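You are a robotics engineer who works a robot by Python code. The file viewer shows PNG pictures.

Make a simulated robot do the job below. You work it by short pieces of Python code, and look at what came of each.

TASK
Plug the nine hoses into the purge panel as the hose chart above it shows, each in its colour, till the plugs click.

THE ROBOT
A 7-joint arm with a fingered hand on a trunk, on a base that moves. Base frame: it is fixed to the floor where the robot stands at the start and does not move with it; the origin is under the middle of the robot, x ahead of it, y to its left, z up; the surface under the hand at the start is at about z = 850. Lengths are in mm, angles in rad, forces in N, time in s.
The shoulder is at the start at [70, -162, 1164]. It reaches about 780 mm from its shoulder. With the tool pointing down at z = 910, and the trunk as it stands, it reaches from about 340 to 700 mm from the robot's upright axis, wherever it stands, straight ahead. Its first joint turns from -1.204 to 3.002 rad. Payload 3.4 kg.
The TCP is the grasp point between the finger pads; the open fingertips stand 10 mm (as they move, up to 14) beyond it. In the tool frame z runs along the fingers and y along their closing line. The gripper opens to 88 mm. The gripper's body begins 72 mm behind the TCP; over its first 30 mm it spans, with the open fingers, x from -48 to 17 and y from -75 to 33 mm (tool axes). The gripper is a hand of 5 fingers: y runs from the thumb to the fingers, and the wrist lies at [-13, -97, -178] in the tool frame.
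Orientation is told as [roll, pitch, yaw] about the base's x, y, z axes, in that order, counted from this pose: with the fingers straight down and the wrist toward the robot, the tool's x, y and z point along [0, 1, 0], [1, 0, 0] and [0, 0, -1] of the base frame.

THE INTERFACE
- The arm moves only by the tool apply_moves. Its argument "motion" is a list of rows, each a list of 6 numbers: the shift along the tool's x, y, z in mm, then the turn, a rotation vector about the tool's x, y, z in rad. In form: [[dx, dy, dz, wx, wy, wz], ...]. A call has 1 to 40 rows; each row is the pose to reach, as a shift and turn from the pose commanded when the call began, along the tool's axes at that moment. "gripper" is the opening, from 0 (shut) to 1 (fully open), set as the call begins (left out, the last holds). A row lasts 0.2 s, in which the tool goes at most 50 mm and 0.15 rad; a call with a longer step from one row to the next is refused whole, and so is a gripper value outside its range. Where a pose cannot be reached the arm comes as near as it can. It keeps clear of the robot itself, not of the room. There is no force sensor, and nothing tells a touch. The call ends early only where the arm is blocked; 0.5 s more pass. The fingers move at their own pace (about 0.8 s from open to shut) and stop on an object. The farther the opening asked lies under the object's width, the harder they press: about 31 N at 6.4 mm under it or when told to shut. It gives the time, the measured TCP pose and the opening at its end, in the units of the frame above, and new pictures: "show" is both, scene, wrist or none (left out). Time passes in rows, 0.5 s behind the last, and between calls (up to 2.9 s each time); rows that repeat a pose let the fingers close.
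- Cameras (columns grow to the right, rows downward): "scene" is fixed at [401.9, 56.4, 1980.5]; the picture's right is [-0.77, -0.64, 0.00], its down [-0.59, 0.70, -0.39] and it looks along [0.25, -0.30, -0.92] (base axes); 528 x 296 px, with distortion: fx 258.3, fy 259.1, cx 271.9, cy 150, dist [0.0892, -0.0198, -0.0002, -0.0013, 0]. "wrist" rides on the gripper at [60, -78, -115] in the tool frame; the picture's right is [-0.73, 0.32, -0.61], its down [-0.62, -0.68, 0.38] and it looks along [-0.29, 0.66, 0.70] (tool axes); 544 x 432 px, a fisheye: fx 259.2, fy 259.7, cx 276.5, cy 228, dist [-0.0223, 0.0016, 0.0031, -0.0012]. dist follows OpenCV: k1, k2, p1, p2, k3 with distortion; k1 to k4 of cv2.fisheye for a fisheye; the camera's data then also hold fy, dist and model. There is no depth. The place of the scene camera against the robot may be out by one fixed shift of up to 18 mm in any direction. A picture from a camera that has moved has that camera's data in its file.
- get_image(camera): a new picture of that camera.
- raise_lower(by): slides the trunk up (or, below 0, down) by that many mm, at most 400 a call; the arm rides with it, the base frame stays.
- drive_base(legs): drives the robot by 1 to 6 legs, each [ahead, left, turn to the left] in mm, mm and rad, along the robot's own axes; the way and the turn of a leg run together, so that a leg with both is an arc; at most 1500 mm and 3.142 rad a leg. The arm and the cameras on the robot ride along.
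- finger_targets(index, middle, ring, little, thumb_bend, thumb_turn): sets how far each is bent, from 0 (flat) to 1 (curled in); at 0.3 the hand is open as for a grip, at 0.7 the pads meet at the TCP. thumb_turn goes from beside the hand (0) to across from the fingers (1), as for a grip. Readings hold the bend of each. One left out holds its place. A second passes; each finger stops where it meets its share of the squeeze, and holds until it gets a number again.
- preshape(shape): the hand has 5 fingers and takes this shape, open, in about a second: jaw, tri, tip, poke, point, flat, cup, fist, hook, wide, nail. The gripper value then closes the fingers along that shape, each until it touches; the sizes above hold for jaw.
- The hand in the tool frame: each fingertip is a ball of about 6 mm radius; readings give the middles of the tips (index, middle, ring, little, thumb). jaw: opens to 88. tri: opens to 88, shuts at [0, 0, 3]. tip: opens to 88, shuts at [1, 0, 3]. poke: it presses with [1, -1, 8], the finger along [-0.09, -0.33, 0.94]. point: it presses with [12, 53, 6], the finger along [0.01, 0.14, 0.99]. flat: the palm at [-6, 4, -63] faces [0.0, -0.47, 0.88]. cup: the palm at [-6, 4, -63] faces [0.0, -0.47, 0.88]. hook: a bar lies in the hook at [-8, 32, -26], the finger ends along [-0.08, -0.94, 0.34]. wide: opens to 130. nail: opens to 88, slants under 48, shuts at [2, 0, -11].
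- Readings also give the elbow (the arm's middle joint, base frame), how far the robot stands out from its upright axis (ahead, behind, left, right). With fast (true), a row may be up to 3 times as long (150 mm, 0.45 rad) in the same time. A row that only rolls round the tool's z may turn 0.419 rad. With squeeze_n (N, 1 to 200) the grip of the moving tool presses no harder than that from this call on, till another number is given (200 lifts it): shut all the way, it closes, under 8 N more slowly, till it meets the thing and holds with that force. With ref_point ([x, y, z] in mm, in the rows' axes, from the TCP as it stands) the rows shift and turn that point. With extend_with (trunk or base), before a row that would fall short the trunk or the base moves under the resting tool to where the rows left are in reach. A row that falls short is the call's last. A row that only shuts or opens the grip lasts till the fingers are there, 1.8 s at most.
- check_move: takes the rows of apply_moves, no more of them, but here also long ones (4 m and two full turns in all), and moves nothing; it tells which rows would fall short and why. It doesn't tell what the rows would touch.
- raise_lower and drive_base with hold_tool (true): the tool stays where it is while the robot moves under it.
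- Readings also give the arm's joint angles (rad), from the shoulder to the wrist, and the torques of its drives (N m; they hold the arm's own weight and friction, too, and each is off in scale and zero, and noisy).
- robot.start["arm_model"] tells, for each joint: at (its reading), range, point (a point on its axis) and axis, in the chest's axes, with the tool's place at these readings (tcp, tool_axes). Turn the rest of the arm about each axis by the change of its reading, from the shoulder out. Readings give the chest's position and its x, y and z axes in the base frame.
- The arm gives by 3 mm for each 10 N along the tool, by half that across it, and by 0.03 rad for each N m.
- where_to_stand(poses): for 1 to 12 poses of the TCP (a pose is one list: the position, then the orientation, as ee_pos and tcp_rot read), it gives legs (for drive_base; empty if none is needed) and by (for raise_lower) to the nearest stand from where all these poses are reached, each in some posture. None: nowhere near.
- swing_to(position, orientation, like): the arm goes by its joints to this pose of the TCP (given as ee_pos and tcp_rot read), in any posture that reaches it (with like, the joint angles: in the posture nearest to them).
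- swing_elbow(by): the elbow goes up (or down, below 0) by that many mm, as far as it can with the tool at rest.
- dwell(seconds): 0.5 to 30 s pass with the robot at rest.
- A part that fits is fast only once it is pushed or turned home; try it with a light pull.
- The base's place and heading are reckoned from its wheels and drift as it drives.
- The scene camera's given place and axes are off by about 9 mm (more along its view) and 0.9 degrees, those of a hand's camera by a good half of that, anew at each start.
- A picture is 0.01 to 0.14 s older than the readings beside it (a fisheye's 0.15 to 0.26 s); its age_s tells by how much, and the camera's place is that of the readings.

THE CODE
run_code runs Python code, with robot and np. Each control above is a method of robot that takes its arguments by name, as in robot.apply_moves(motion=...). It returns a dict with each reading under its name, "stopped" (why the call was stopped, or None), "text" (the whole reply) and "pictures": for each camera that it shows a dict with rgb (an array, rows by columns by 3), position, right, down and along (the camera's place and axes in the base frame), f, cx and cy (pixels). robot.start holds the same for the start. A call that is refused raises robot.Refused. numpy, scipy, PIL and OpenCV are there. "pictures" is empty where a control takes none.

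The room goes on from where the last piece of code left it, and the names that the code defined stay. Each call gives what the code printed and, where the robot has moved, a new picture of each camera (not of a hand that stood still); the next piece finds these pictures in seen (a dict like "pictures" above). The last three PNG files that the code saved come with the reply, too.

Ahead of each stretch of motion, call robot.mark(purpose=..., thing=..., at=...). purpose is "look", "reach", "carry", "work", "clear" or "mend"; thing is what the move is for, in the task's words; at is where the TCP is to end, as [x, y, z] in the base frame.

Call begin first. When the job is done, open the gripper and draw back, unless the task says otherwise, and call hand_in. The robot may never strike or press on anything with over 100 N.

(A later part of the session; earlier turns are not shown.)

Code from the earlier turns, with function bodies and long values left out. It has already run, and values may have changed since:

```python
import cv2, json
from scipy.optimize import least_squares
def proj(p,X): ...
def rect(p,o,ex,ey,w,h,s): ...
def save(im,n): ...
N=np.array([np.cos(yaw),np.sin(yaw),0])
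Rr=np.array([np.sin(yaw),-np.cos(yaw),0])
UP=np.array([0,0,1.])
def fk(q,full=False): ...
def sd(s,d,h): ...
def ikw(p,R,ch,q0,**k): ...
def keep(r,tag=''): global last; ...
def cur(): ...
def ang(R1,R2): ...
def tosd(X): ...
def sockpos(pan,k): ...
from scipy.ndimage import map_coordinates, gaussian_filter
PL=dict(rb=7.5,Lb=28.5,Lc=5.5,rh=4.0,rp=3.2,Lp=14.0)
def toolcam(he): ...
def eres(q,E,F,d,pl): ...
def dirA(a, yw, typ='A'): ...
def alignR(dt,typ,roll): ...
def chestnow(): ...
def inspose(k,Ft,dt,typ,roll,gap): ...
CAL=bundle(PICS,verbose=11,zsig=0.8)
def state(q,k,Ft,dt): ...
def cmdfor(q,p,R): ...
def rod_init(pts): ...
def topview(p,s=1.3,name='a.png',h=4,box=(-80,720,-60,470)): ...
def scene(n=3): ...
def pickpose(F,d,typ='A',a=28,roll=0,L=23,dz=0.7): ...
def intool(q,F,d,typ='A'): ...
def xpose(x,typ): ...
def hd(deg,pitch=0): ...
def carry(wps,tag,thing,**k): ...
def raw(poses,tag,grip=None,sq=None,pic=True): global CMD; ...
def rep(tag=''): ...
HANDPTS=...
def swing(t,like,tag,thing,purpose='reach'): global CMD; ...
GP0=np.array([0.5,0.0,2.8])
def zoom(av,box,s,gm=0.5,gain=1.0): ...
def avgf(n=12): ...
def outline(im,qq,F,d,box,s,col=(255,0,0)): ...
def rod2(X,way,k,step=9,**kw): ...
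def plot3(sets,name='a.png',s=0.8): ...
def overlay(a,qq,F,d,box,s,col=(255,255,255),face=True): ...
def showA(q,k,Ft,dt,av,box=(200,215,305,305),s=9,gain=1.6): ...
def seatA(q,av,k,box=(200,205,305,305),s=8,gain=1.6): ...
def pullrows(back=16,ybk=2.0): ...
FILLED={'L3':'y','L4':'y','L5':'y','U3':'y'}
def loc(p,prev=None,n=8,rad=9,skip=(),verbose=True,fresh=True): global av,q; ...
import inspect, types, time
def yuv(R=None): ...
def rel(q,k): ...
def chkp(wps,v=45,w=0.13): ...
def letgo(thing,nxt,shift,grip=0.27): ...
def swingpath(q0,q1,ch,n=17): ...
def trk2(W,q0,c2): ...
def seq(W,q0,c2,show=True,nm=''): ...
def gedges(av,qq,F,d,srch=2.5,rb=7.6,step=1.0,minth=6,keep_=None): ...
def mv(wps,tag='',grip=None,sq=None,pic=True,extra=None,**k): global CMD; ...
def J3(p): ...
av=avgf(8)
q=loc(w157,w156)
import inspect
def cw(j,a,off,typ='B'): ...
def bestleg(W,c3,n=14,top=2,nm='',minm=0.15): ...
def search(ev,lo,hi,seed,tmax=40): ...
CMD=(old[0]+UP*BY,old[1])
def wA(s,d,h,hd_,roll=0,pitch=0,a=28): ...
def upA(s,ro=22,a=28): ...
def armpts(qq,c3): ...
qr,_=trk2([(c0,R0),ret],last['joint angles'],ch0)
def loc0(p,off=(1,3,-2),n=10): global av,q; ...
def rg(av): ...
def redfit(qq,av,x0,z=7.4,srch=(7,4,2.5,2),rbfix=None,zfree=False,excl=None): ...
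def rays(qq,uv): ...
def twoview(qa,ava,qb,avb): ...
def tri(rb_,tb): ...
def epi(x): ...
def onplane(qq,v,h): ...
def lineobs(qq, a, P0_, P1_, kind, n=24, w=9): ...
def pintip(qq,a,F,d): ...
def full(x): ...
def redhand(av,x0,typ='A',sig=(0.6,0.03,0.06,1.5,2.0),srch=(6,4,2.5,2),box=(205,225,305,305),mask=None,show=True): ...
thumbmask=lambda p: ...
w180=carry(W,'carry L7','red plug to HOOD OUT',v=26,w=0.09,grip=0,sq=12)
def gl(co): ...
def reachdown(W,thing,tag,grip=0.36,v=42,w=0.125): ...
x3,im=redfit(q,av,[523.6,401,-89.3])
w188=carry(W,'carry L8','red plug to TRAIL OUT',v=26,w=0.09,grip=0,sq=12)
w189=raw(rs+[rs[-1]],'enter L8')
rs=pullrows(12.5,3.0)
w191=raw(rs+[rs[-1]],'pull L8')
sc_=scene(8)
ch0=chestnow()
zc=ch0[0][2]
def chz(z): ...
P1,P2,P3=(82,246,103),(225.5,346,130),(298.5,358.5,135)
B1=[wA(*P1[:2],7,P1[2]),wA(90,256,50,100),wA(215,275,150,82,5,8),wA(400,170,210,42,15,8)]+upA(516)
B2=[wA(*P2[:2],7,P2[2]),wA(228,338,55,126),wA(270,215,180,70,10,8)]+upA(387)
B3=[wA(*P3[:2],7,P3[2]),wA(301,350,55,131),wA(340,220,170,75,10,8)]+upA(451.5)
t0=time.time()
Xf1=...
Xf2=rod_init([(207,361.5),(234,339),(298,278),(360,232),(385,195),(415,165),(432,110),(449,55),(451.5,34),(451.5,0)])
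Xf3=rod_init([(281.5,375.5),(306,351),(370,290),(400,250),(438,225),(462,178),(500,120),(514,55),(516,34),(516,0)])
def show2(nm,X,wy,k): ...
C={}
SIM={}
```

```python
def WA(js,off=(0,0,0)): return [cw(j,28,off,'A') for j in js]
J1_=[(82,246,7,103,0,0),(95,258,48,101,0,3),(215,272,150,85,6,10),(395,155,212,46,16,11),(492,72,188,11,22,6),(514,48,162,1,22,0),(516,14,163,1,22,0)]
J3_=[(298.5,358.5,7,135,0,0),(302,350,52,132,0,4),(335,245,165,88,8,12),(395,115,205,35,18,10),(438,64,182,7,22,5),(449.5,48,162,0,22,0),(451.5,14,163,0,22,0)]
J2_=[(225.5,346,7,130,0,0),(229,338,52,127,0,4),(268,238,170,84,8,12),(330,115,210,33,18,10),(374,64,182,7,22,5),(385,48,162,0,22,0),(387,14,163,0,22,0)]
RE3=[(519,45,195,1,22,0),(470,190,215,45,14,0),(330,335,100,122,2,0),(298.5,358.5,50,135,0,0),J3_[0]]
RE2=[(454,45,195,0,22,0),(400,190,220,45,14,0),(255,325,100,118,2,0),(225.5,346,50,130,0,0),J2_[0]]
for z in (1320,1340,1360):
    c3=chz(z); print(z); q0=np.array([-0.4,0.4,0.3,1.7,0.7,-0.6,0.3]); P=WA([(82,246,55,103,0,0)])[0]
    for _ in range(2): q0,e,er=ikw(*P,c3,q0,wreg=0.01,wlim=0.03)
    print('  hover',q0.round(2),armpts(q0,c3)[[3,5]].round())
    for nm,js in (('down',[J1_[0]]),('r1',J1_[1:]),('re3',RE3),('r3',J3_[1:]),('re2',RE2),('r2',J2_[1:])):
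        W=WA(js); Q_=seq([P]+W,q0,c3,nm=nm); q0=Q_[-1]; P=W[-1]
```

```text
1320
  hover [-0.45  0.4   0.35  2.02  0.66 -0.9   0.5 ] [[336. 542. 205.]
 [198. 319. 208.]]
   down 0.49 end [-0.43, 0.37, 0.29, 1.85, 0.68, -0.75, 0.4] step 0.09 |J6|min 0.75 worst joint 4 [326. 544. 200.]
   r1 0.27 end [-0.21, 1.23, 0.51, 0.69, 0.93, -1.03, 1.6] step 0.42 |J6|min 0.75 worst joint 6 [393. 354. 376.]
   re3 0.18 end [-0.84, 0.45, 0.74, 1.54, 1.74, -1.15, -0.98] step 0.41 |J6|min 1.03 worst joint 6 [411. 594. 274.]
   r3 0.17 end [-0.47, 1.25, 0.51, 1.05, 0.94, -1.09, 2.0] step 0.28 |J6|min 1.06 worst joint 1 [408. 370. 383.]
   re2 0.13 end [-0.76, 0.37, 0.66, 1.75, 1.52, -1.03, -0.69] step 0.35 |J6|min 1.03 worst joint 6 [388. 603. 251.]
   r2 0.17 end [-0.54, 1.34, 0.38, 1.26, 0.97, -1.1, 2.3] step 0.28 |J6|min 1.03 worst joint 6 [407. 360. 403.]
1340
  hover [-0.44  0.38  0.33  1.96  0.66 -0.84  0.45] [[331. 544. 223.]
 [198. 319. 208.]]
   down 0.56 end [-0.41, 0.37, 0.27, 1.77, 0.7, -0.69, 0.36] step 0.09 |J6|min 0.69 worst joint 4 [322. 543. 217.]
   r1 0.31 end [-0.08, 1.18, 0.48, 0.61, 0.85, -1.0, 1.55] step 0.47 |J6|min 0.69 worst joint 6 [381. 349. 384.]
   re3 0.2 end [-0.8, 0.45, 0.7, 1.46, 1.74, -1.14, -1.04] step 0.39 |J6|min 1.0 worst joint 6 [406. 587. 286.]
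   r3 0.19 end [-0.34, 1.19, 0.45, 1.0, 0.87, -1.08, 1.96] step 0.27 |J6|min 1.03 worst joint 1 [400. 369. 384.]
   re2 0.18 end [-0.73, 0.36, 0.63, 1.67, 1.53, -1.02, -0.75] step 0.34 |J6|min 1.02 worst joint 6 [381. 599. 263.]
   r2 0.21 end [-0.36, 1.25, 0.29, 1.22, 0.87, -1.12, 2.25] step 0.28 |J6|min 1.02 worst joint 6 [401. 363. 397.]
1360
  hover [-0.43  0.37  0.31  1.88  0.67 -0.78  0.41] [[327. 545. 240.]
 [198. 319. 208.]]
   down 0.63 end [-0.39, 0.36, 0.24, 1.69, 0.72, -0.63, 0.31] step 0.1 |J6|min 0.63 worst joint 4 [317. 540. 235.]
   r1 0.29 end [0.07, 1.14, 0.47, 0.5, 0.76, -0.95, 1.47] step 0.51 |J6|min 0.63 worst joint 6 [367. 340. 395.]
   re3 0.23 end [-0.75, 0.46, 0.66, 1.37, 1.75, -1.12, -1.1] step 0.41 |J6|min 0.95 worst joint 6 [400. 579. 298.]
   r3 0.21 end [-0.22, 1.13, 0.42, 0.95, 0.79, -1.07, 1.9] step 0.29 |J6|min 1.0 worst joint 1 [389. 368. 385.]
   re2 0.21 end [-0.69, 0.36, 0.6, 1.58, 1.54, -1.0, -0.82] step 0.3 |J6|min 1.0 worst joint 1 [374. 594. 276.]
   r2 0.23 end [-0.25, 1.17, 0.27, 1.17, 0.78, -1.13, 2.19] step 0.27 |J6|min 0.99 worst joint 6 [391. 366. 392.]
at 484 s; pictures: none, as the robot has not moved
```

```python
yv,uv=yuv(); sh=N*3.5+yv*3.5; c0,R0=CMD[0]+sh,CMD[1]; ret=(c0+uv*28-N*18,R0); BY=1340-zc; c3=chz(1340)
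hov=WA([(82,250,62,103,0,0)],(2,3,-1))[0]; qh=np.array([-0.44,0.38,0.33,1.96,0.66,-0.84,0.45])
for _ in range(2): qh,e,er=ikw(*hov,c3,qh,wreg=0.01,wlim=0.03)
for js in ([(500,90,105,8,22,0)],[(490,130,110,20,18,0)],[(470,200,110,45,12,0)],[(500,70,95,3,22,0)]):
    W=[(c0,R0),ret]+WA(js,(7,1,0)); qs_,m=trk2(W,last['joint angles'],ch0)
    T_,D_,H_=swingpath(qs_,qh,c3,11); print(js,qs_.round(2),round(m,2)); print('   ',T_.round().astype(int).tolist(),'\n    dmin',D_.round(),'hmin',H_.round())
```

```text
[(500, 90, 105, 8, 22, 0)] [ 0.45  2.12 -1.33  1.41 -1.16  0.54 -1.36] 0.44
    [[494, 91, 313], [365, 45, 265], [252, 29, 234], [165, 29, 214], [108, 39, 198], [76, 54, 178], [61, 77, 152], [58, 109, 123], [62, 150, 95], [70, 197, 75], [82, 247, 65]] 
    dmin [ 76.  40.  25.  23.  29.  44.  70.  91. 106. 141. 195.] hmin [301. 233. 194. 175. 155. 147. 135. 116.  85.  66.  60.]
[(490, 130, 110, 20, 18, 0)] [ 0.53  2.25 -1.44  1.61 -1.22  0.4  -1.51] 0.32
    [[484, 130, 318], [355, 75, 282], [241, 53, 257], [153, 49, 241], [94, 54, 225], [61, 65, 204], [47, 84, 176], [46, 112, 142], [53, 151, 108], [65, 197, 82], [82, 247, 65]] 
    dmin [114.  64.  46.  45.  46.  55.  76.  97. 110. 141. 195.] hmin [307. 250. 213. 201. 179. 167. 155. 136.  98.  72.  60.]
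[(470, 200, 110, 45, 12, 0)] [ 0.89  2.43 -1.64  1.83 -1.23  0.35 -2.11] 0.14
    [[465, 200, 318], [344, 121, 325], [226, 81, 325], [130, 66, 321], [63, 63, 309], [25, 67, 284], [11, 79, 245], [14, 102, 196], [28, 140, 144], [51, 190, 98], [82, 247, 65]] 
    dmin [166.  92.  57.  53.  58.  59.  69.  97. 108. 135. 195.] hmin [309. 296. 275. 264. 256. 231. 211. 177. 133.  88.  60.]
[(500, 70, 95, 3, 22, 0)] [ 0.36  2.06 -1.25  1.33 -1.2   0.57 -1.23] 0.51
    [[494, 71, 303], [366, 34, 247], [256, 24, 213], [173, 27, 194], [118, 38, 179], [87, 54, 161], [74, 77, 137], [70, 109, 111], [71, 150, 87], [75, 197, 71], [82, 247, 65]] 
    dmin [ 54.  31.  19.  19.  27.  44.  71.  88. 106. 142. 195.] hmin [291. 217. 177. 155. 137. 133. 123. 104.  77.  62.  60.]
at 484 s; pictures: none, as the robot has not moved
```

```python
def clear(qq,c3):
    p,R,ps,ax=fk(np.array(qq,float),True); P=np.vstack([tosd((p+HANDPTS@R.T)@c3[1].T+c3[0])])
    # distance outside the block of hoses (d<200,h<175), the panel and the table
    dh=np.maximum(P[:,1]-200,P[:,2]-175); dh=np.where(P[:,0]>560,99,dh)
    return min(dh.min(),P[:,1].min()-45,P[:,2].min()-15)
def evsw(p,full=False):
    M=wA(*p[:5]); E=wA(*p[5:10])
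    qs_,m=trk2([ret,M],qr,ch0)
    if qs_ is None or m<0.1: return None
    qe,m2=trk2([hov,E],qh,c3)
    if qe is None or m2<0.1: return None
    us=np.linspace(0,1,13); cl_=min(clear(qs_+(qe-qs_)*u,c3) for u in us); T_,_,_=swingpath(qs_,qe,c3,9)
    Ln=np.linalg.norm(np.diff(T_,axis=0),axis=1).sum()+np.linalg.norm(M[0]-ret[0])+np.linalg.norm(E[0]-hov[0])
    An=ang(ret[1],M[1])+ang(E[1],hov[1])+sum(ang(fk(qs_+(qe-qs_)*a)[1],fk(qs_+(qe-qs_)*b)[1]) for a,b in zip(us[:-1:2],us[2::2]))
    return Ln+120*An+15*max(0,30-cl_),cl_,Ln,qs_,qe,T_
qr,_=trk2([(c0,R0),ret],last['joint angles'],ch0)
lo=np.array([300,100,70,-10,-10, 40,240,62,70,-15.]); hi=np.array([520,380,260,70,25, 260,400,220,135,20.])
RS_=search(evsw,lo,hi,[440,280,110,40,10,110,320,130,100,0],45)
r=RS_[0]; print(r[4].round(2),r[5].round(2),r[6].round().astype(int).tolist())
```

```text
332
1348.68 [389.0, 250.0, 70.0, 12.0, 25.0, 84.0, 327.0, 93.0, 109.0, -1.0] [ 40.97 753.36]
1351.27 [420.0, 254.0, 70.0, 5.0, 25.0, 98.0, 325.0, 95.0, 109.0, -0.0] [ 37.03 776.03]
1355.11 [412.0, 253.0, 70.0, 6.0, 24.0, 108.0, 324.0, 105.0, 109.0, -3.0] [ 44.16 781.21]
[-0.28  2.46 -1.48  2.27 -0.93 -0.47 -1.27] [-0.68  0.32  0.35  2.26  0.66 -0.86  0.44] [[390, 251, 278], [316, 246, 199], [245, 254, 142], [182, 269, 106], [132, 285, 87], [96, 300, 79], [75, 311, 80], [71, 319, 87], [86, 327, 95]]
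at 484 s; pictures: none, as the robot has not moved
```

```python
M=cw((398,250,82,10,25,0),28,(5,2,0),'A'); E_=cw((86,325,95,108,-1,0),28,(2,3,-1),'A')
W=[ret,cw((480,130,98,5,23,0),28,(7,1,0),'A'),M]
Q_=seq([(c0,R0)]+W,last['joint angles'],ch0,nm='back'); r=chkp([(c0,R0)]+W)
qe,m2=trk2([hov,E_],qh,c3); print([round(clear(Q_[-1]+(qe-Q_[-1])*u,c3)) for u in np.linspace(0,1,13)])
if 'every row' in r['text']:
    letgo('red plug in TRAIL OUT',ret[0],sh)
    robot.mark(purpose='reach',thing='free plug of the ROOT OUT red hose',at=[float(v) for v in E_[0]])
    mv(W,'back',grip=0.36,pic=False,v=42,w=0.125); old=CMD
    r=keep(robot.raise_lower(by=float(1340-last['chest position'][2])),'raise'); CMD=cur(); print(r['stopped'],r['chest position'],r['joint angles'],r['clock'])
    c3=chestnow(); qn=np.array(last['joint angles']); print([round(clear(qn+(qe-qn)*u,c3)) for u in np.linspace(0,1,13)]); print(swingpath(qn,qe,c3,9)[0].round().astype(int).tolist())
```

```text
back 0.1 end [0.67, 2.47, -1.58, 2.26, -2.11, 0.48, -0.42] step 0.31 |J6|min 0.24 worst joint 2 [428. 515. 460.]
7 every row is in reach
fingertips at the last pose, as now bent (base frame): [[576.0, -343.0, 925.0], [548.0, -358.0, 971.0], [533.0, -361.0, 970.0], [523.0, -364.0, 969.0], [571.0, -326.0, 937.0]]
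[101, 75, 56, 41, 57, 70, 63, 76, 47, 26, 15, 20, 66]
open rows 2 stopped None err s,d,h [ 2.6  0.8 -0.3] None gap 26.0 t 484.9
back rows 9 stopped None err [ 1.  -0.8 -0.7] 0.008 q [-0.321, 2.501, -1.482, 2.262, -1.019, -0.468, -1.136] t 487.3
None [63.3, -125.6, 1340.4] [-0.321, 2.501, -1.482, 2.262, -1.021, -0.468, -1.134] 490.4
[103, 43, 39, 41, 47, 56, 62, 59, 61, 61, 53, 55, 67]
[[395, 251, 291], [324, 245, 208], [252, 252, 149], [189, 265, 112], [139, 280, 91], [102, 294, 83], [80, 305, 84], [75, 314, 90], [86, 323, 99]]
at 490 s; pictures: scene, wrist
```

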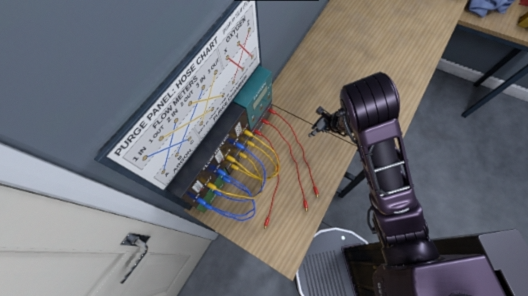

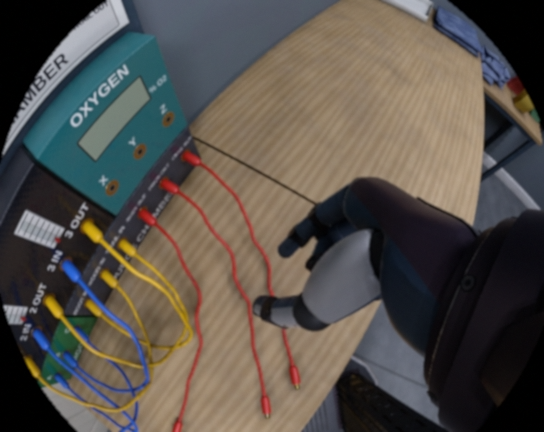

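```python
w192=swing(E_,qe,'swing r1L','free plug of the ROOT OUT red hose'); FREE=last
w192['dp']=np.zeros(6); loc(w192,None,rad=16); rep()
x1,im=redfit(q,av,[58.5,251.5,103],srch=(12,8,4,2.5,2)); save(im,'a.png')
```

```text
swing r1L None [-0.3  0.5  0.1] 0.005 [-0.661, 0.332, 0.351, 2.264, 0.641, -0.881, 0.475] [62.5, -125.1, 1339.6] 494.9
loc 15 t1IN t1OUT t2IN t2OUT t3IN tA tB tRI tHI tARG tm0r tm1l tm1r tm2l tm2r med 0.14 sg [1.4  0.56 1.56] err [ 1.7  3.4 -0.9]
     idx [0.0, 22.5, 4.6] thumb [-0.6, -21.3, 1.4] F push,right,up [0. 0. 0.]
Traceback (most recent call last):
  File "code378", line 3, in <module>
    x1,im=redfit(q,av,[58.5,251.5,103],srch=(12,8,4,2.5,2)); save(im,'a.png')
          ~~~~~~^^^^^^^^^^^^^^^^^^^^^^^^^^^^^^^^^^^^^^^^^^^
  File "code351", line 14, in redfit
    r=least_squares(lambda x:np.r_[eres(qq,E,*model(x))/0.4,(x-xi)/[15,15,20,0.5 if rbfix is None else 0.01,20 if zfree else 0.01,0.01 if zfree else 2]],x,loss='soft_l1',x_scale='jac'); x=r.x
  File "code351", line 14, in <lambda>
    r=least_squares(lambda x:np.r_[eres(qq,E,*model(x))/0.4,(x-xi)/[15,15,20,0.5 if rbfix is None else 0.01,20 if zfree else 0.01,0.01 if zfree else 2]],x,loss='soft_l1',x_scale='jac'); x=r.x
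                                   ~~~~^^^^^^^^^^^^^^^^
  File "code26", line 6, in eres
    return -(E[:,:2]@n.T-np.sum(h*n,1)).max(1)
             ~^^^^^^
IndexError: too many indices for array: array is 1-dimensional, but 2 were indexed
at 495 s; pictures: scene, wrist
```

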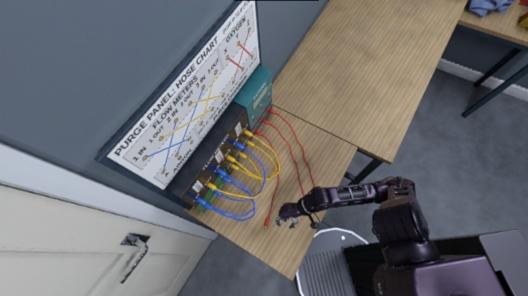

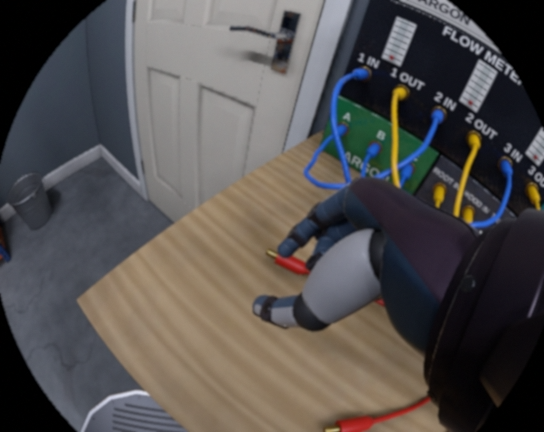

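```python
src=inspect.getsource(redfit).replace("def redfit(qq,av,x0,","def redfit(qq,av,x0,hm=True,").replace("not HM[int(p_[1]),int(p_[0])]","not (hm and HM[int(p_[1]),int(p_[0])])").replace("half=40","half=45")
exec(src,globals())
x1,im=redfit(q,av,[58.5,251.5,103],hm=False,srch=(6,4,2.5,2),rbfix=7.6,excl=lambda p:p[0]>305); save(im,'a.png')
x2,im2=redfit(q,av,[207,361.5,130],hm=False,srch=(8,4,2.5,2),rbfix=7.6,excl=lambda p:p[1]>429)
```

```text
redfit [ 57.7  251.37  99.5    7.59   7.4   26.77] 57 0.35
redfit [209.63 360.72 126.25   7.6    7.4   25.17] 42 0.09
at 495 s; pictures: a.png
```

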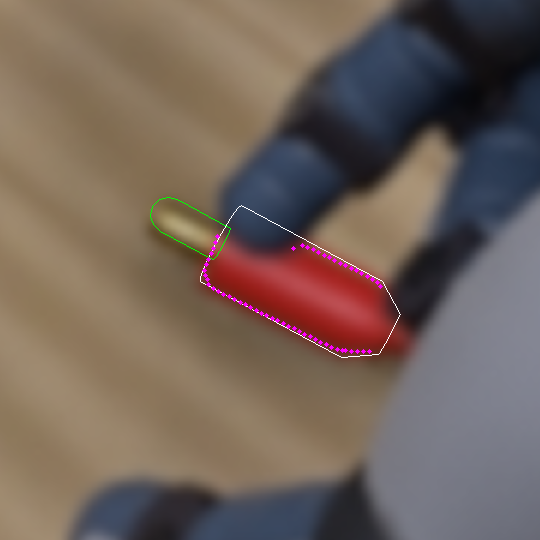

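```python
Fp=sd(57.9,251.7,7.4); dp_=hd(101.5); p,R=pickpose(Fp,dp_,'A',28,0,24,1.2); t=cmdfor(q,p,R); t=(t[0]+R[:,1]*1.2,t[1])
W=[(t[0]+UP*48-N*16,t[1]),(t[0]+UP*24,t[1]),t]
Q_=seq([CMD]+W,last['joint angles'],chestnow(),nm='down'); chkp(W)
w193=reachdown(W,'free plug of the ROOT OUT red hose','down r1L',grip=0.32,v=30); rep()
loc(w193,w192,rad=8); print('pinch',tosd(q['tp']+q['tR']@GP0).round(1))
x1,im=redfit(q,av,[57.9,251.7,101.5]); x0=intool(q,sd(*x1[:2],7.4),hd(x1[2]),'A'); save(im,'a.png')
```

```text
down 0.25 end [-0.39, 0.36, 0.27, 1.77, 0.67, -0.71, 0.39] step 0.14 |J6|min 0.71 worst joint 4 [317. 542. 215.]
3 every row is in reach
fingertips at the last pose, as now bent (base frame): [[544.0, -14.0, 858.0], [531.0, -48.0, 893.0], [534.0, -63.0, 892.0], [537.0, -74.0, 893.0], [503.0, -31.0, 860.0]]
down r1L rows 10 stopped None err s,d,h [-0.6 -1.1  0.1] [ 0.5 -2.3 -1.1] gap 27.6 t 497.1
[-0.394, 0.363, 0.265, 1.778, 0.663, -0.71, 0.398]
     idx [0.8, 20.1, 3.6] thumb [0.2, -20.9, 3.0] F push,right,up [7.  3.6 0.5]
loc 5 t1OUT t2IN tA tB tRI med 0.07 sg [1.72 1.03 1.85] err [ 1.8  1.4 -0.8]
pinch [ 81.3 243.8   8.7]
redfit [ 58.34 252.22 101.61   7.3    7.4   28.42] 74 0.06
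in tool y -3.7 tilt 27.9 yaw 0.2 len 24.2 drop 1.3
at 497 s; pictures: scene, wrist, a.png
```

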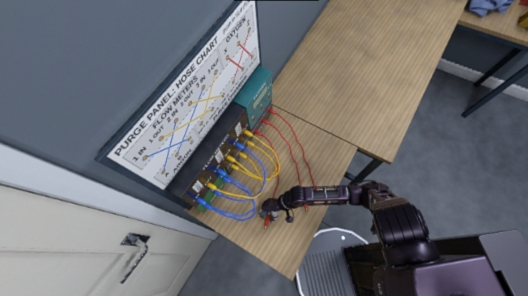

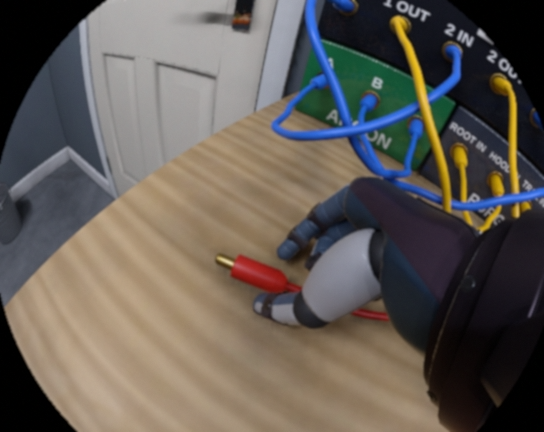

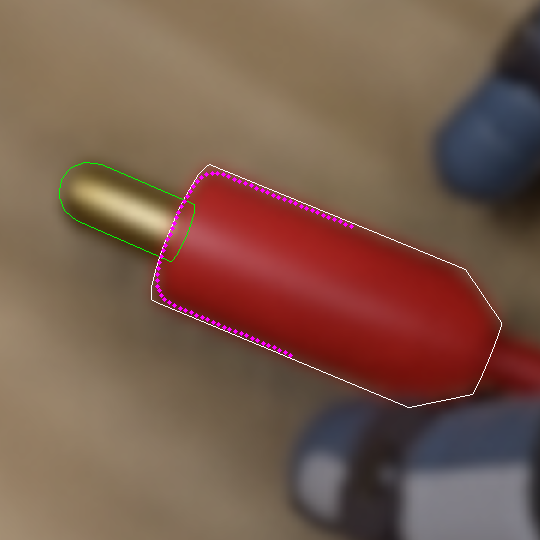

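```python
t=(CMD[0]-UP*1.7-CMD[1][:,1]*1.5,CMD[1]); w194=raw([t,t,t,t],'close',grip=0,sq=6); rep(); loc(w194,w193,rad=5); print('pinch',tosd(q['tp']+q['tR']@GP0).round(1))
ft=last['fingertips']; x0=intool(q,sd(*x1[:2],7.4),hd(x1[2]),'A'); x0[0]=(ft[0][1]+ft[4][1])/2
xh,Ft,dt=redhand(av,x0,mask=thumbmask)
```

```text
close rows 4 stopped None err s,d,h [-0.5 -0.3  0.4] [0.5 1.1 0.1] gap 8.0 t 498.3
     idx [1.2, 11.0, 4.5] thumb [0.9, -12.2, 2.3] F push,right,up [4.5 3.3 1.3]
loc 5 t1OUT t2IN tB tRI tON med 0.11 sg [1.79 0.88 1.72] err [ 1.4  2.  -0.6]
pinch [ 81.2 245.8   7.2]
in tool y -1.7 tilt 28.1 yaw -0.0 len 23.7 drop -0.2
redhand y -0.6 tilt 31.3 yaw 0.9 len 24.7 drop 0.0 rb 7.38 89 0.11 [0.5 1.8 1.2 0.2 0.9]
at 498 s; pictures: scene, wrist, a.png
```

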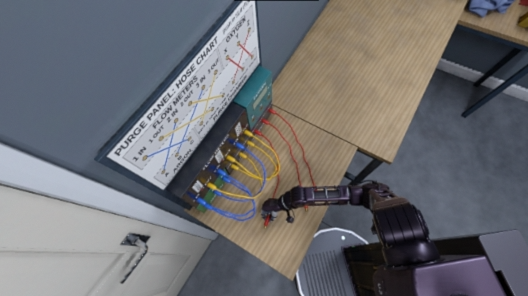

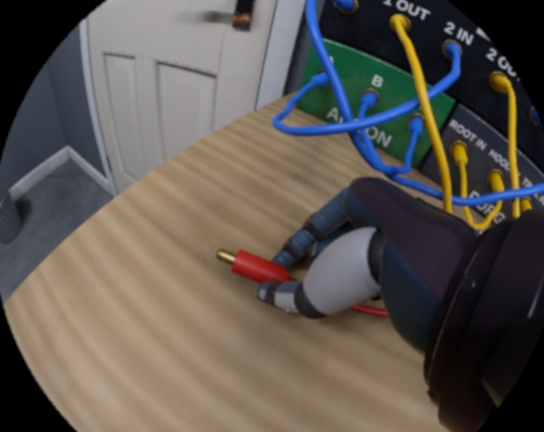

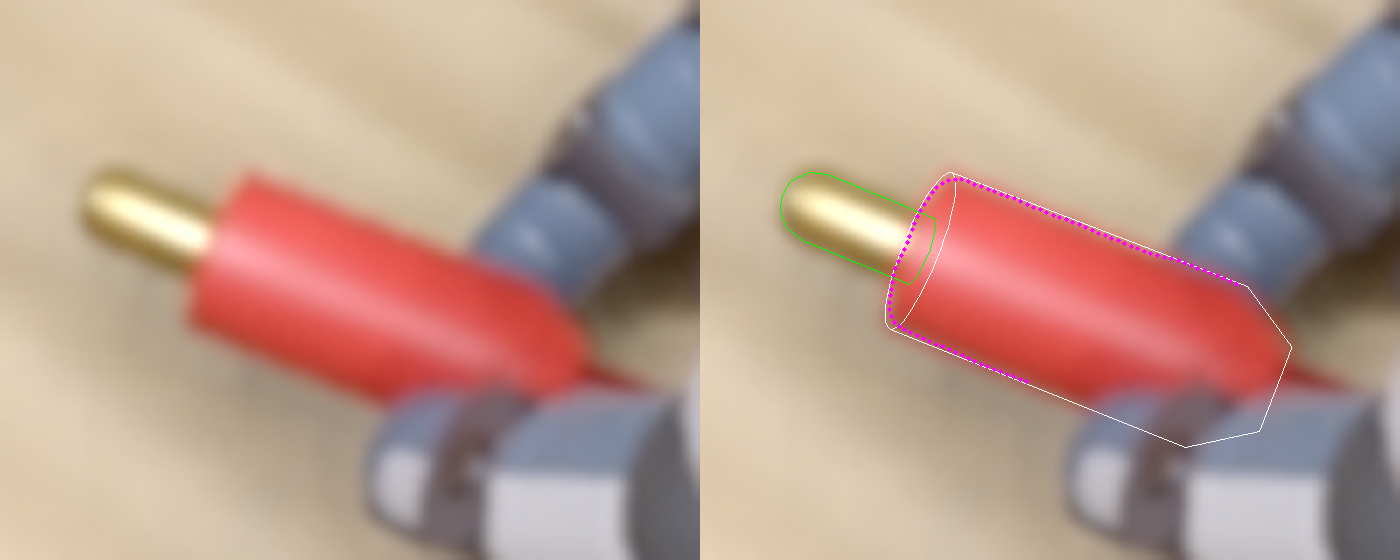

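```python
o1=(1.5,2,-0.6); o2=(5,2,-1); ov=Rr*o2[0]-N*o2[1]+UP*o2[2]
xp=np.array([-1.0,np.radians(25.5),np.radians(0.0),24.5,0.]); p,R=inspose('U8',*xpose(xp,'A'),'A',22,26)
W=WA([(97,262,46,101,0,3),(215,278,150,85,6,11)],o1)+WA([(395,155,212,46,16,12),(492,72,188,11,22,5)],o2)+[(p-ov,R)]
Q_=seq([CMD]+W,last['joint angles'],chestnow(),nm='r1')
w195=carry(W,'carry U8','red plug to Z',v=28,w=0.095,grip=0,sq=14)
FREE=last; loc(w195,w194,rad=16); rep(); rel(q,'U8')
ft=last['fingertips']; x0=xp.copy(); x0[0]=(ft[0][1]+ft[4][1])/2
xh,Ft,dt=redhand(av,x0,sig=(0.6,0.15,0.08,1.5,0.7),srch=(8,4,2.5,2),mask=thumbmask); state(q,'U8',Ft,dt); showA(q,'U8',Ft,dt,av,box=(180,215,295,300),s=7)
```

```text
r1 0.31 end [-0.5, 1.16, 0.69, 0.9, 0.94, -1.07, 1.72] step 0.22 |J6|min 0.71 worst joint 6 [413. 389. 386.]
carry U8 rows 28 stopped None err [-0.8  0.1 -0.1] 0.004 q [-0.401, 1.087, 0.78, 0.937, 0.778, -1.157, 1.663] t 504.9
loc 5 tX tY tZ tdr tdtr med 0.08 sg [0.14 0.2  0.35] err [7.4 1.7 1.6]
     idx [1.2, 10.5, 4.2] thumb [2.0, -12.5, 3.2] F push,right,up [0. 0. 0.]
(y,out,u) index [12.8 49.2  2.3] thumb [-10.2  48.5   3.6] mid [ 1.3 48.8  2.9] centre [ 2.2 50.2  3.3]
redhand y -1.8 tilt 17.9 yaw 5.5 len 25.7 drop 0.3 rb 9.02 89 0.4 [0.5 1.8 1.2 0.2 0.7]
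U8 tip (right,out,up) [ 7.4 11.   5.3] face [ 5.3 24.8  4.4] dir deg right,up [8.5 3.8]
at 505 s; pictures: scene, wrist, a.png
```

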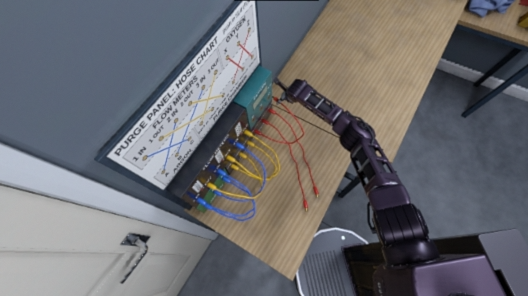

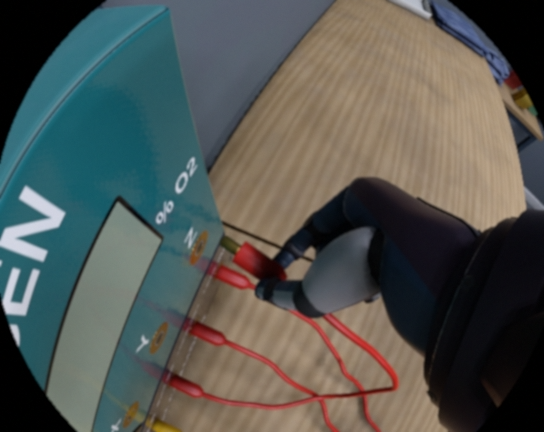

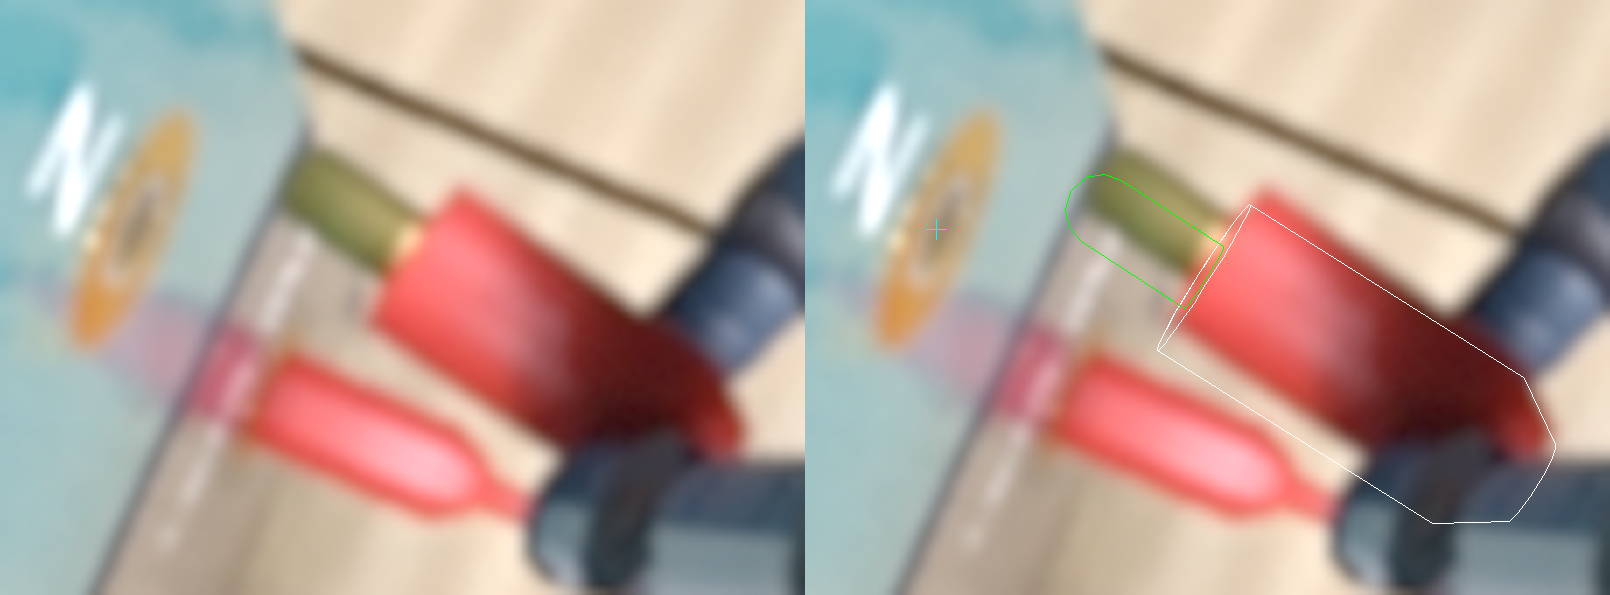

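```python
for t0_,y0_ in ((12,4),(18,8),(6,1)):
    x0=np.array([-0.8,np.radians(t0_),np.radians(y0_),24.3,0.]); xh_,F_,d_=redhand(av,x0,sig=(0.6,0.15,0.06,1.5,0.7),srch=(3,2,1.5),mask=thumbmask); state(q,'U8',F_,d_)
    if t0_==12: xh,Ft,dt=xh_,F_,d_
showA(q,'U8',Ft,dt,av,box=(205,220,295,295),s=9)
```

```text
redhand y -0.1 tilt 8.2 yaw 0.5 len 25.6 drop -0.3 rb 7.09 87 0.22 [0.5 2.  1.3 0.1 0.7]
U8 tip (right,out,up) [ 8.4 12.3 12.5] face [ 6.6 25.8  9. ] dir deg right,up [ 7.4 14.5]
redhand y -0.2 tilt 22.0 yaw 9.4 len 25.4 drop -0.3 rb 7.30 85 0.15 [0.4 2.  1.3 0.1 0.7]
U8 tip (right,out,up) [10.4 11.5  1.5] face [ 7.9 25.3  1.9] dir deg right,up [10.5 -1.5]
redhand y -0.1 tilt 7.5 yaw 0.1 len 25.6 drop -0.2 rb 7.08 86 0.23 [0.5 1.9 1.3 0.1 0.7]
U8 tip (right,out,up) [ 8.3 12.5 13. ] face [ 6.5 25.9  9.3] dir deg right,up [ 7.3 15.3]
at 505 s; pictures: a.png
```

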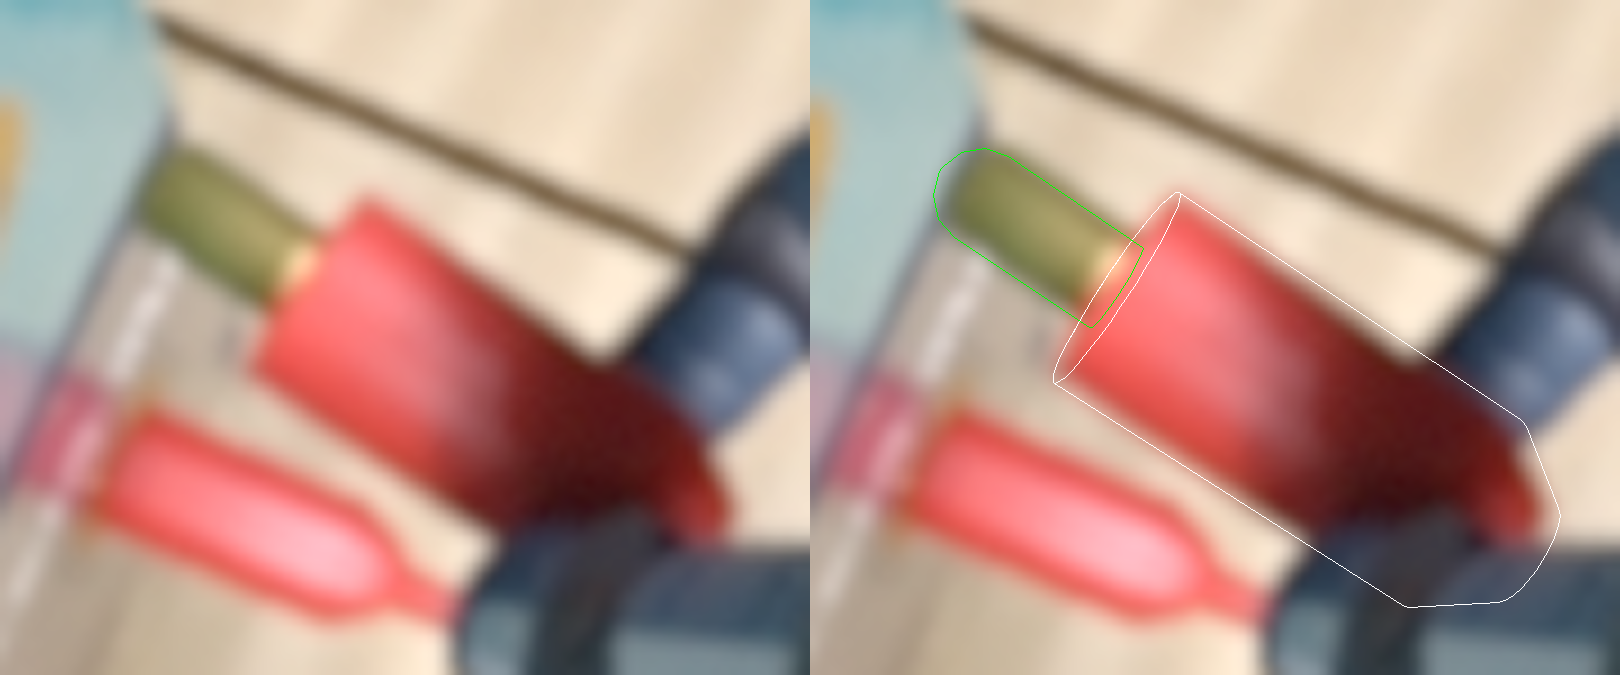

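```python
av=avgf(40); qt=toolcam(CAL['he'])
H={}
for nm,(t0_,y0_) in (('up',(10,2)),('flat',(22,9))):
    H[nm]=redhand(av,np.array([-0.4,np.radians(t0_),np.radians(y0_),25,0.]),sig=(0.6,0.15,0.1,1.5,0.7),srch=(3,2,1.5),mask=thumbmask)
def prof(a,F,d,ts):
    out=[]
    for t in ts:
        c=proj(qt,F+d*t)[0]; v=proj(qt,F+d*(t+1))[0]-c; v/=np.linalg.norm(v); n=np.array([-v[1],v[0]]); u=np.arange(-20,20.01,0.1); acc=0
        for k in (-1,0,1):
            X=c+v*k+np.outer(u,n); acc=acc+np.stack([map_coordinates(a[...,i],[X[:,1],X[:,0]],order=1) for i in range(3)],1)
        f=acc[:,1] if t<0 else acc[:,2]; G=np.gradient(cv2.GaussianBlur(f[:,None],(0,0),4)[:,0]); w=(u>-18)&(u<-8) if t<0 else (u>-8.5)&(u<-2)
        out.append(round(u[::-1][w][G[::-1][w].argmax()]-u[w][G[w].argmin()],1))
    return out
print('now',prof(av,*H['flat'][1:],(-3,-6,-9,4,7)))
for w,x_ in ((w188,[-1.4,19.9,6.4,24.2,0]),(w180,[-2.7,27.4,3.4,24.3,-0.2]),(w194,[-0.6,31.3,0.9,24.7,0])):
    x_=np.array(x_,float); x_[1:3]=np.radians(x_[1:3]); F_,d_=xpose(x_,'A'); print(w['tag'],prof(w['rgb'].astype(float),F_,d_,(-3,-6,-9,4,7)),'range',np.linalg.norm(F_-qt['position']).round(1))
print([np.linalg.norm(H[k][1]-qt['position']).round(1) for k in H])
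box=(90,170,290,290); a=av[box[1]:box[3],box[0]:box[2]]; f=a[...,0]-0.5*(a[...,1]+a[...,2])*0.6; f=np.clip((f-np.median(f[:50,:70]))*9+110,0,255).astype(np.uint8)
im=cv2.cvtColor(cv2.resize(f,None,fx=6,fy=6,interpolation=cv2.INTER_CUBIC),cv2.COLOR_GRAY2RGB); S_=sockpos(CAL['pan'],'U8'); im2=im.copy()
for nm,c in (('up',(255,0,0)),('flat',(0,255,0))):
    F=q['tp']+q['tR']@H[nm][1]; d=q['tR']@H[nm][2]; Fm=F-2*N*((F-S_)@N); dm=d-2*N*(d@N); im2=outline(im2,q,Fm,dm,box,6,c)
save(np.vstack([im,im2]),'a.png')
```

```text
redhand y -0.0 tilt 7.7 yaw 0.1 len 25.6 drop -0.1 rb 7.09 86 0.23 [0.4 2.  1.3 0.1 0.6]
redhand y -0.1 tilt 22.4 yaw 9.5 len 25.4 drop -0.1 rb 7.31 85 0.13 [0.4 2.  1.3 0.1 0.6]
now [np.float64(24.4), np.float64(24.4), np.float64(24.4), np.float64(11.7), np.float64(11.9)]
carry L8 [np.float64(24.8), np.float64(24.6), np.float64(24.8), np.float64(12.1), np.float64(12.3)] range 160.7
carry L7 [np.float64(24.3), np.float64(24.7), np.float64(24.6), np.float64(12.0), np.float64(12.0)] range 162.0
close [np.float64(24.0), np.float64(24.2), np.float64(24.3), np.float64(11.8), np.float64(11.7)] range 164.2
[np.float64(155.4), np.float64(163.1)]
at 505 s; pictures: a.png
```

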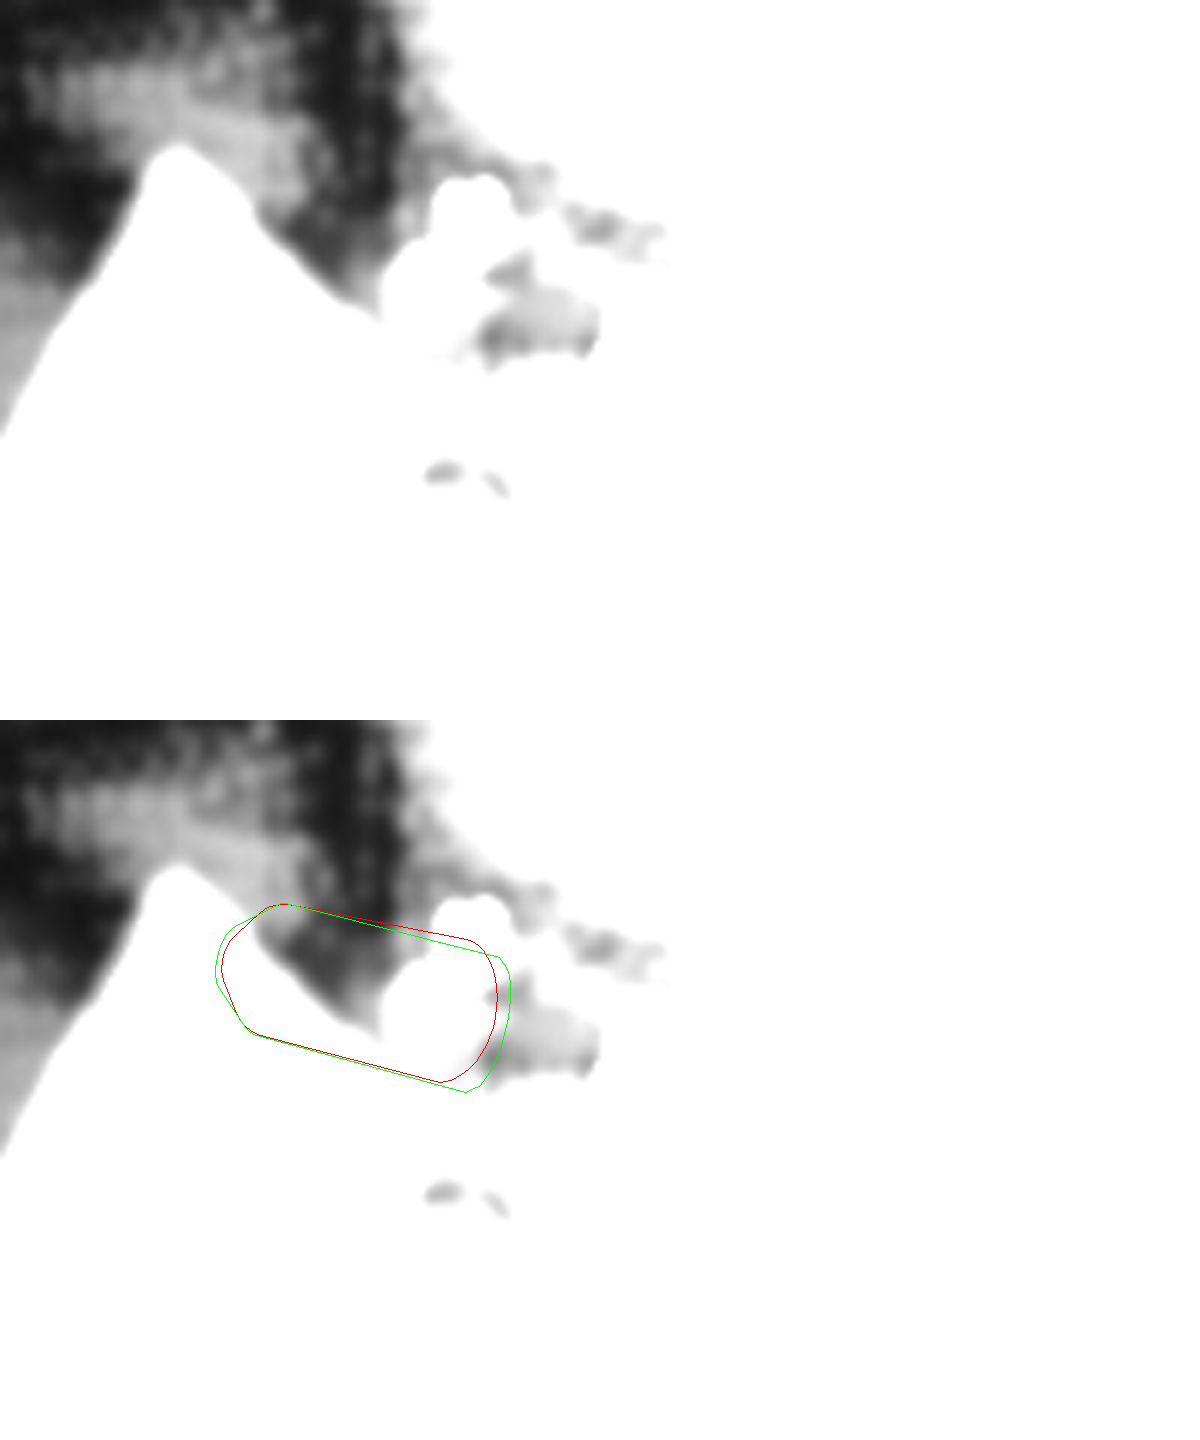

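```python
xh,Ft,dt=H['flat']
def tipto(k,Ft,dt,out,a=26.5,roll=22,du=0.0):
    R=alignR(dirA(np.radians(a),np.arcsin(dt[1]),'A'),'A',roll); return sockpos(CAL['pan'],k)-N*out+UP*du-R@(Ft+dt*13.7),R
t=cmdfor(q,*tipto('U8',Ft,dt,3.0))
w196=carry([t],'near U8','red plug to Z',v=5,w=0.04); FILLED['U8']='r'
loc(w196,w195,rad=7); rep(); rel(q,'U8'); print('cam',tosd(q['position']).round(1))
ft=last['fingertips']; x0=np.array(xh[:5]); x0[0]=(ft[0][1]+ft[4][1])/2+0.5
xh,Ft,dt=redhand(av,x0,sig=(0.6,0.1,0.08,1.5,0.6),srch=(3,2,1.5),mask=thumbmask); state(q,'U8',Ft,dt); print(prof(av,Ft,dt,(-3,-6,-9)),np.linalg.norm(Ft-qt['position']).round(1)); showA(q,'U8',Ft,dt,av,box=(190,210,295,295),s=7)
```

```text
near U8 rows 9 stopped None err [-0.3  0.1 -0.2] 0.002 q [-0.41, 1.04, 0.834, 0.925, 0.85, -1.011, 1.449] t 506.8
loc 7 tX tY tZ! tTI! tdl tdr tdtr med 0.47 sg [0.16 0.23 0.29] err [6.2 2.4 1.4]
     idx [1.3, 11.3, 4.0] thumb [1.3, -11.7, 2.4] F push,right,up [ 1.4 -1.3  0.1]
(y,out,u) index [10.  39.6 -4.2] thumb [-12.6  44.1  -2.8] mid [-1.3 41.9 -3.5] centre [-0.9 42.7 -3.5]
cam [489.4  55.5 319.5]
redhand y 0.9 tilt 19.9 yaw 4.7 len 24.9 drop -0.3 rb 5.35 78 0.21 [0.4 3.  2.  0.1 0.6]
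U8 tip (right,out,up) [-2.3  4.2  2.7] face [-1.9 18.   0.7] dir deg right,up [-1.6  8.3]
[np.float64(24.0), np.float64(24.4), np.float64(24.1)] 161.4
at 507 s; pictures: scene, wrist, a.png
```

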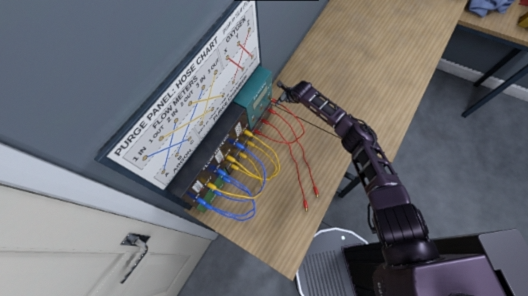

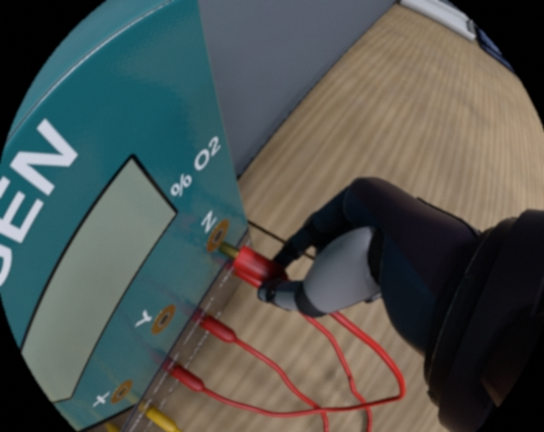

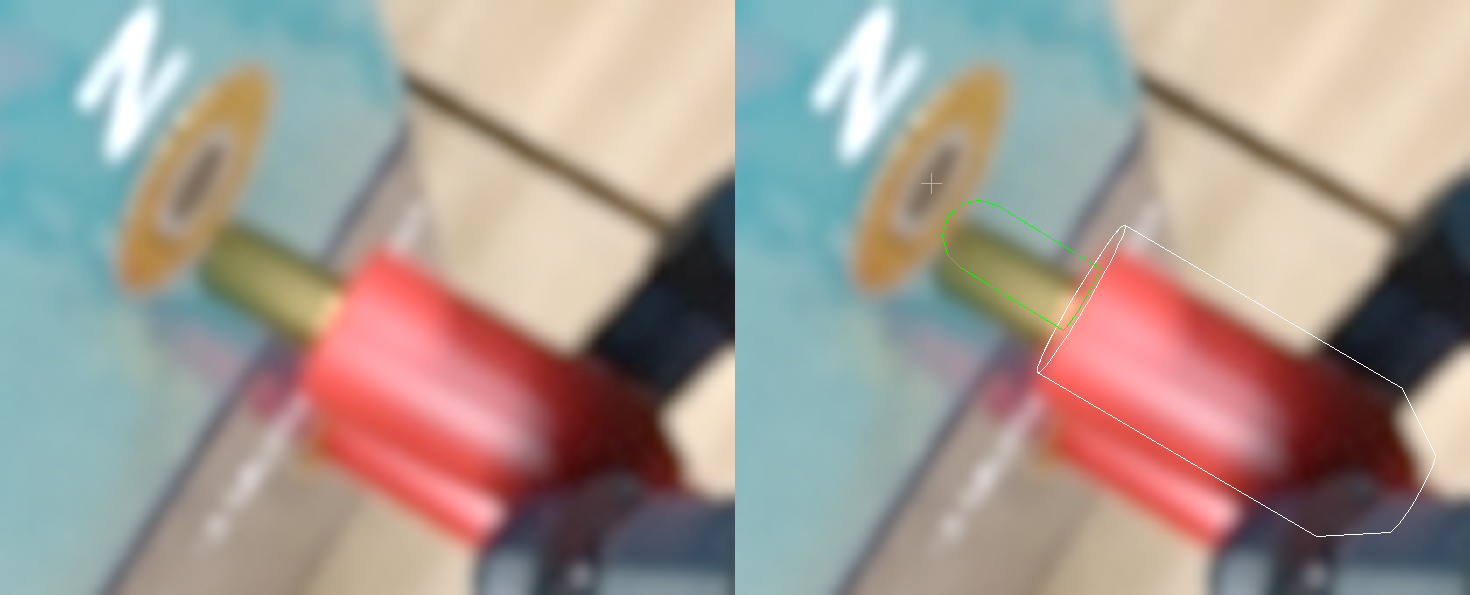

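```python
def pinfit(av,x0,sig=(0.6,0.04,0.1,1.5,0.5),lowedge=False,box=(195,220,295,300),it=3,pints=(3,4.5,6,7.5,9),tip=True):
    qt=toolcam(CAL['he']); x0=np.array(x0[:5],float); x=x0.copy(); f=rg(av)
    for n_ in range(it):
        F,d=xpose(x,'A'); c=proj(qt,np.array([F,F-d*20])); v=(c[0]-c[1])/np.linalg.norm(c[0]-c[1]); n=np.array([-v[1],v[0]]); n=n if n[1]<0 else -n
        E=gedges(f,qt,F,d,(4,2.5,1.5)[min(n_,2)],7.42,keep_=lambda p:not thumbmask(p) and (lowedge or (p-c[0])@n>-8) and (p-c[0])@v>-26,minth=5)
        C_=[]
        for t in pints:
            p0=proj(qt,F+d*t)[0]; u=np.arange(-11,11.01,0.1); X=p0+np.outer(u,n); I=np.stack([map_coordinates(av[...,i],[X[:,1],X[:,0]],order=1) for i in range(3)],1)
            g_=cv2.GaussianBlur((I[:,2]/I[:,1])[:,None],(0,0),3)[:,0]; G=np.gradient(g_); a=u[u<-1][G[u<-1].argmin()]; b=u[u>1][G[u>1].argmax()]
            if 9<b-a<14.5: C_.append((t,p0+n*(a+b)/2))
        def res(x):
            F,d=xpose(x,'A'); return np.r_[eres(qt,E,F,d,dict(PL,rb=7.42))/0.6,[(p-proj(qt,F+d*t)[0])@n/0.3 for t,p in C_],(x-x0)/sig]
        r=least_squares(res,x,loss='soft_l1',x_scale='jac'); x=r.x
    F,d=xpose(x,'A'); print('pinfit y %.1f tilt %.1f yaw %.1f len %.1f drop %.1f'%(x[0],*np.degrees(x[1:3]),x[3],x[4]),len(E),len(C_))
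    a=zoom(av,box,7,0.6,1.5); b=overlay(a,qt,F,d,box,7)
    for p_ in list(E[:,:2])+[p for t,p in C_]: cv2.circle(b,tuple(((p_-box[:2]+0.5)*7).astype(int).tolist()),2,(255,0,255),-1)
    save(np.hstack([a,b]),'a.png'); return x,F,d
xh,Ft,dt=pinfit(av,[-0.3,np.radians(22),np.radians(3),25,-0.1]); state(q,'U8',Ft,dt); print(prof(av,Ft,dt,(3,5,7)),np.linalg.norm(Ft-qt['position']).round(1))
print([(o[0]) for o in w196['O']])
```

```text
pinfit y -1.3 tilt 19.8 yaw 4.2 len 24.8 drop 0.1 45 5
U8 tip (right,out,up) [-4.8  4.6  3.4] face [-4.3 18.4  1.3] dir deg right,up [-2.1  8.7]
[np.float64(12.1), np.float64(12.1), np.float64(12.0)] 160.4
['tX', 'tY', 'tZ', 'tTI', 'tdl', 'tdr', 'tdtr']
at 507 s; pictures: a.png
```

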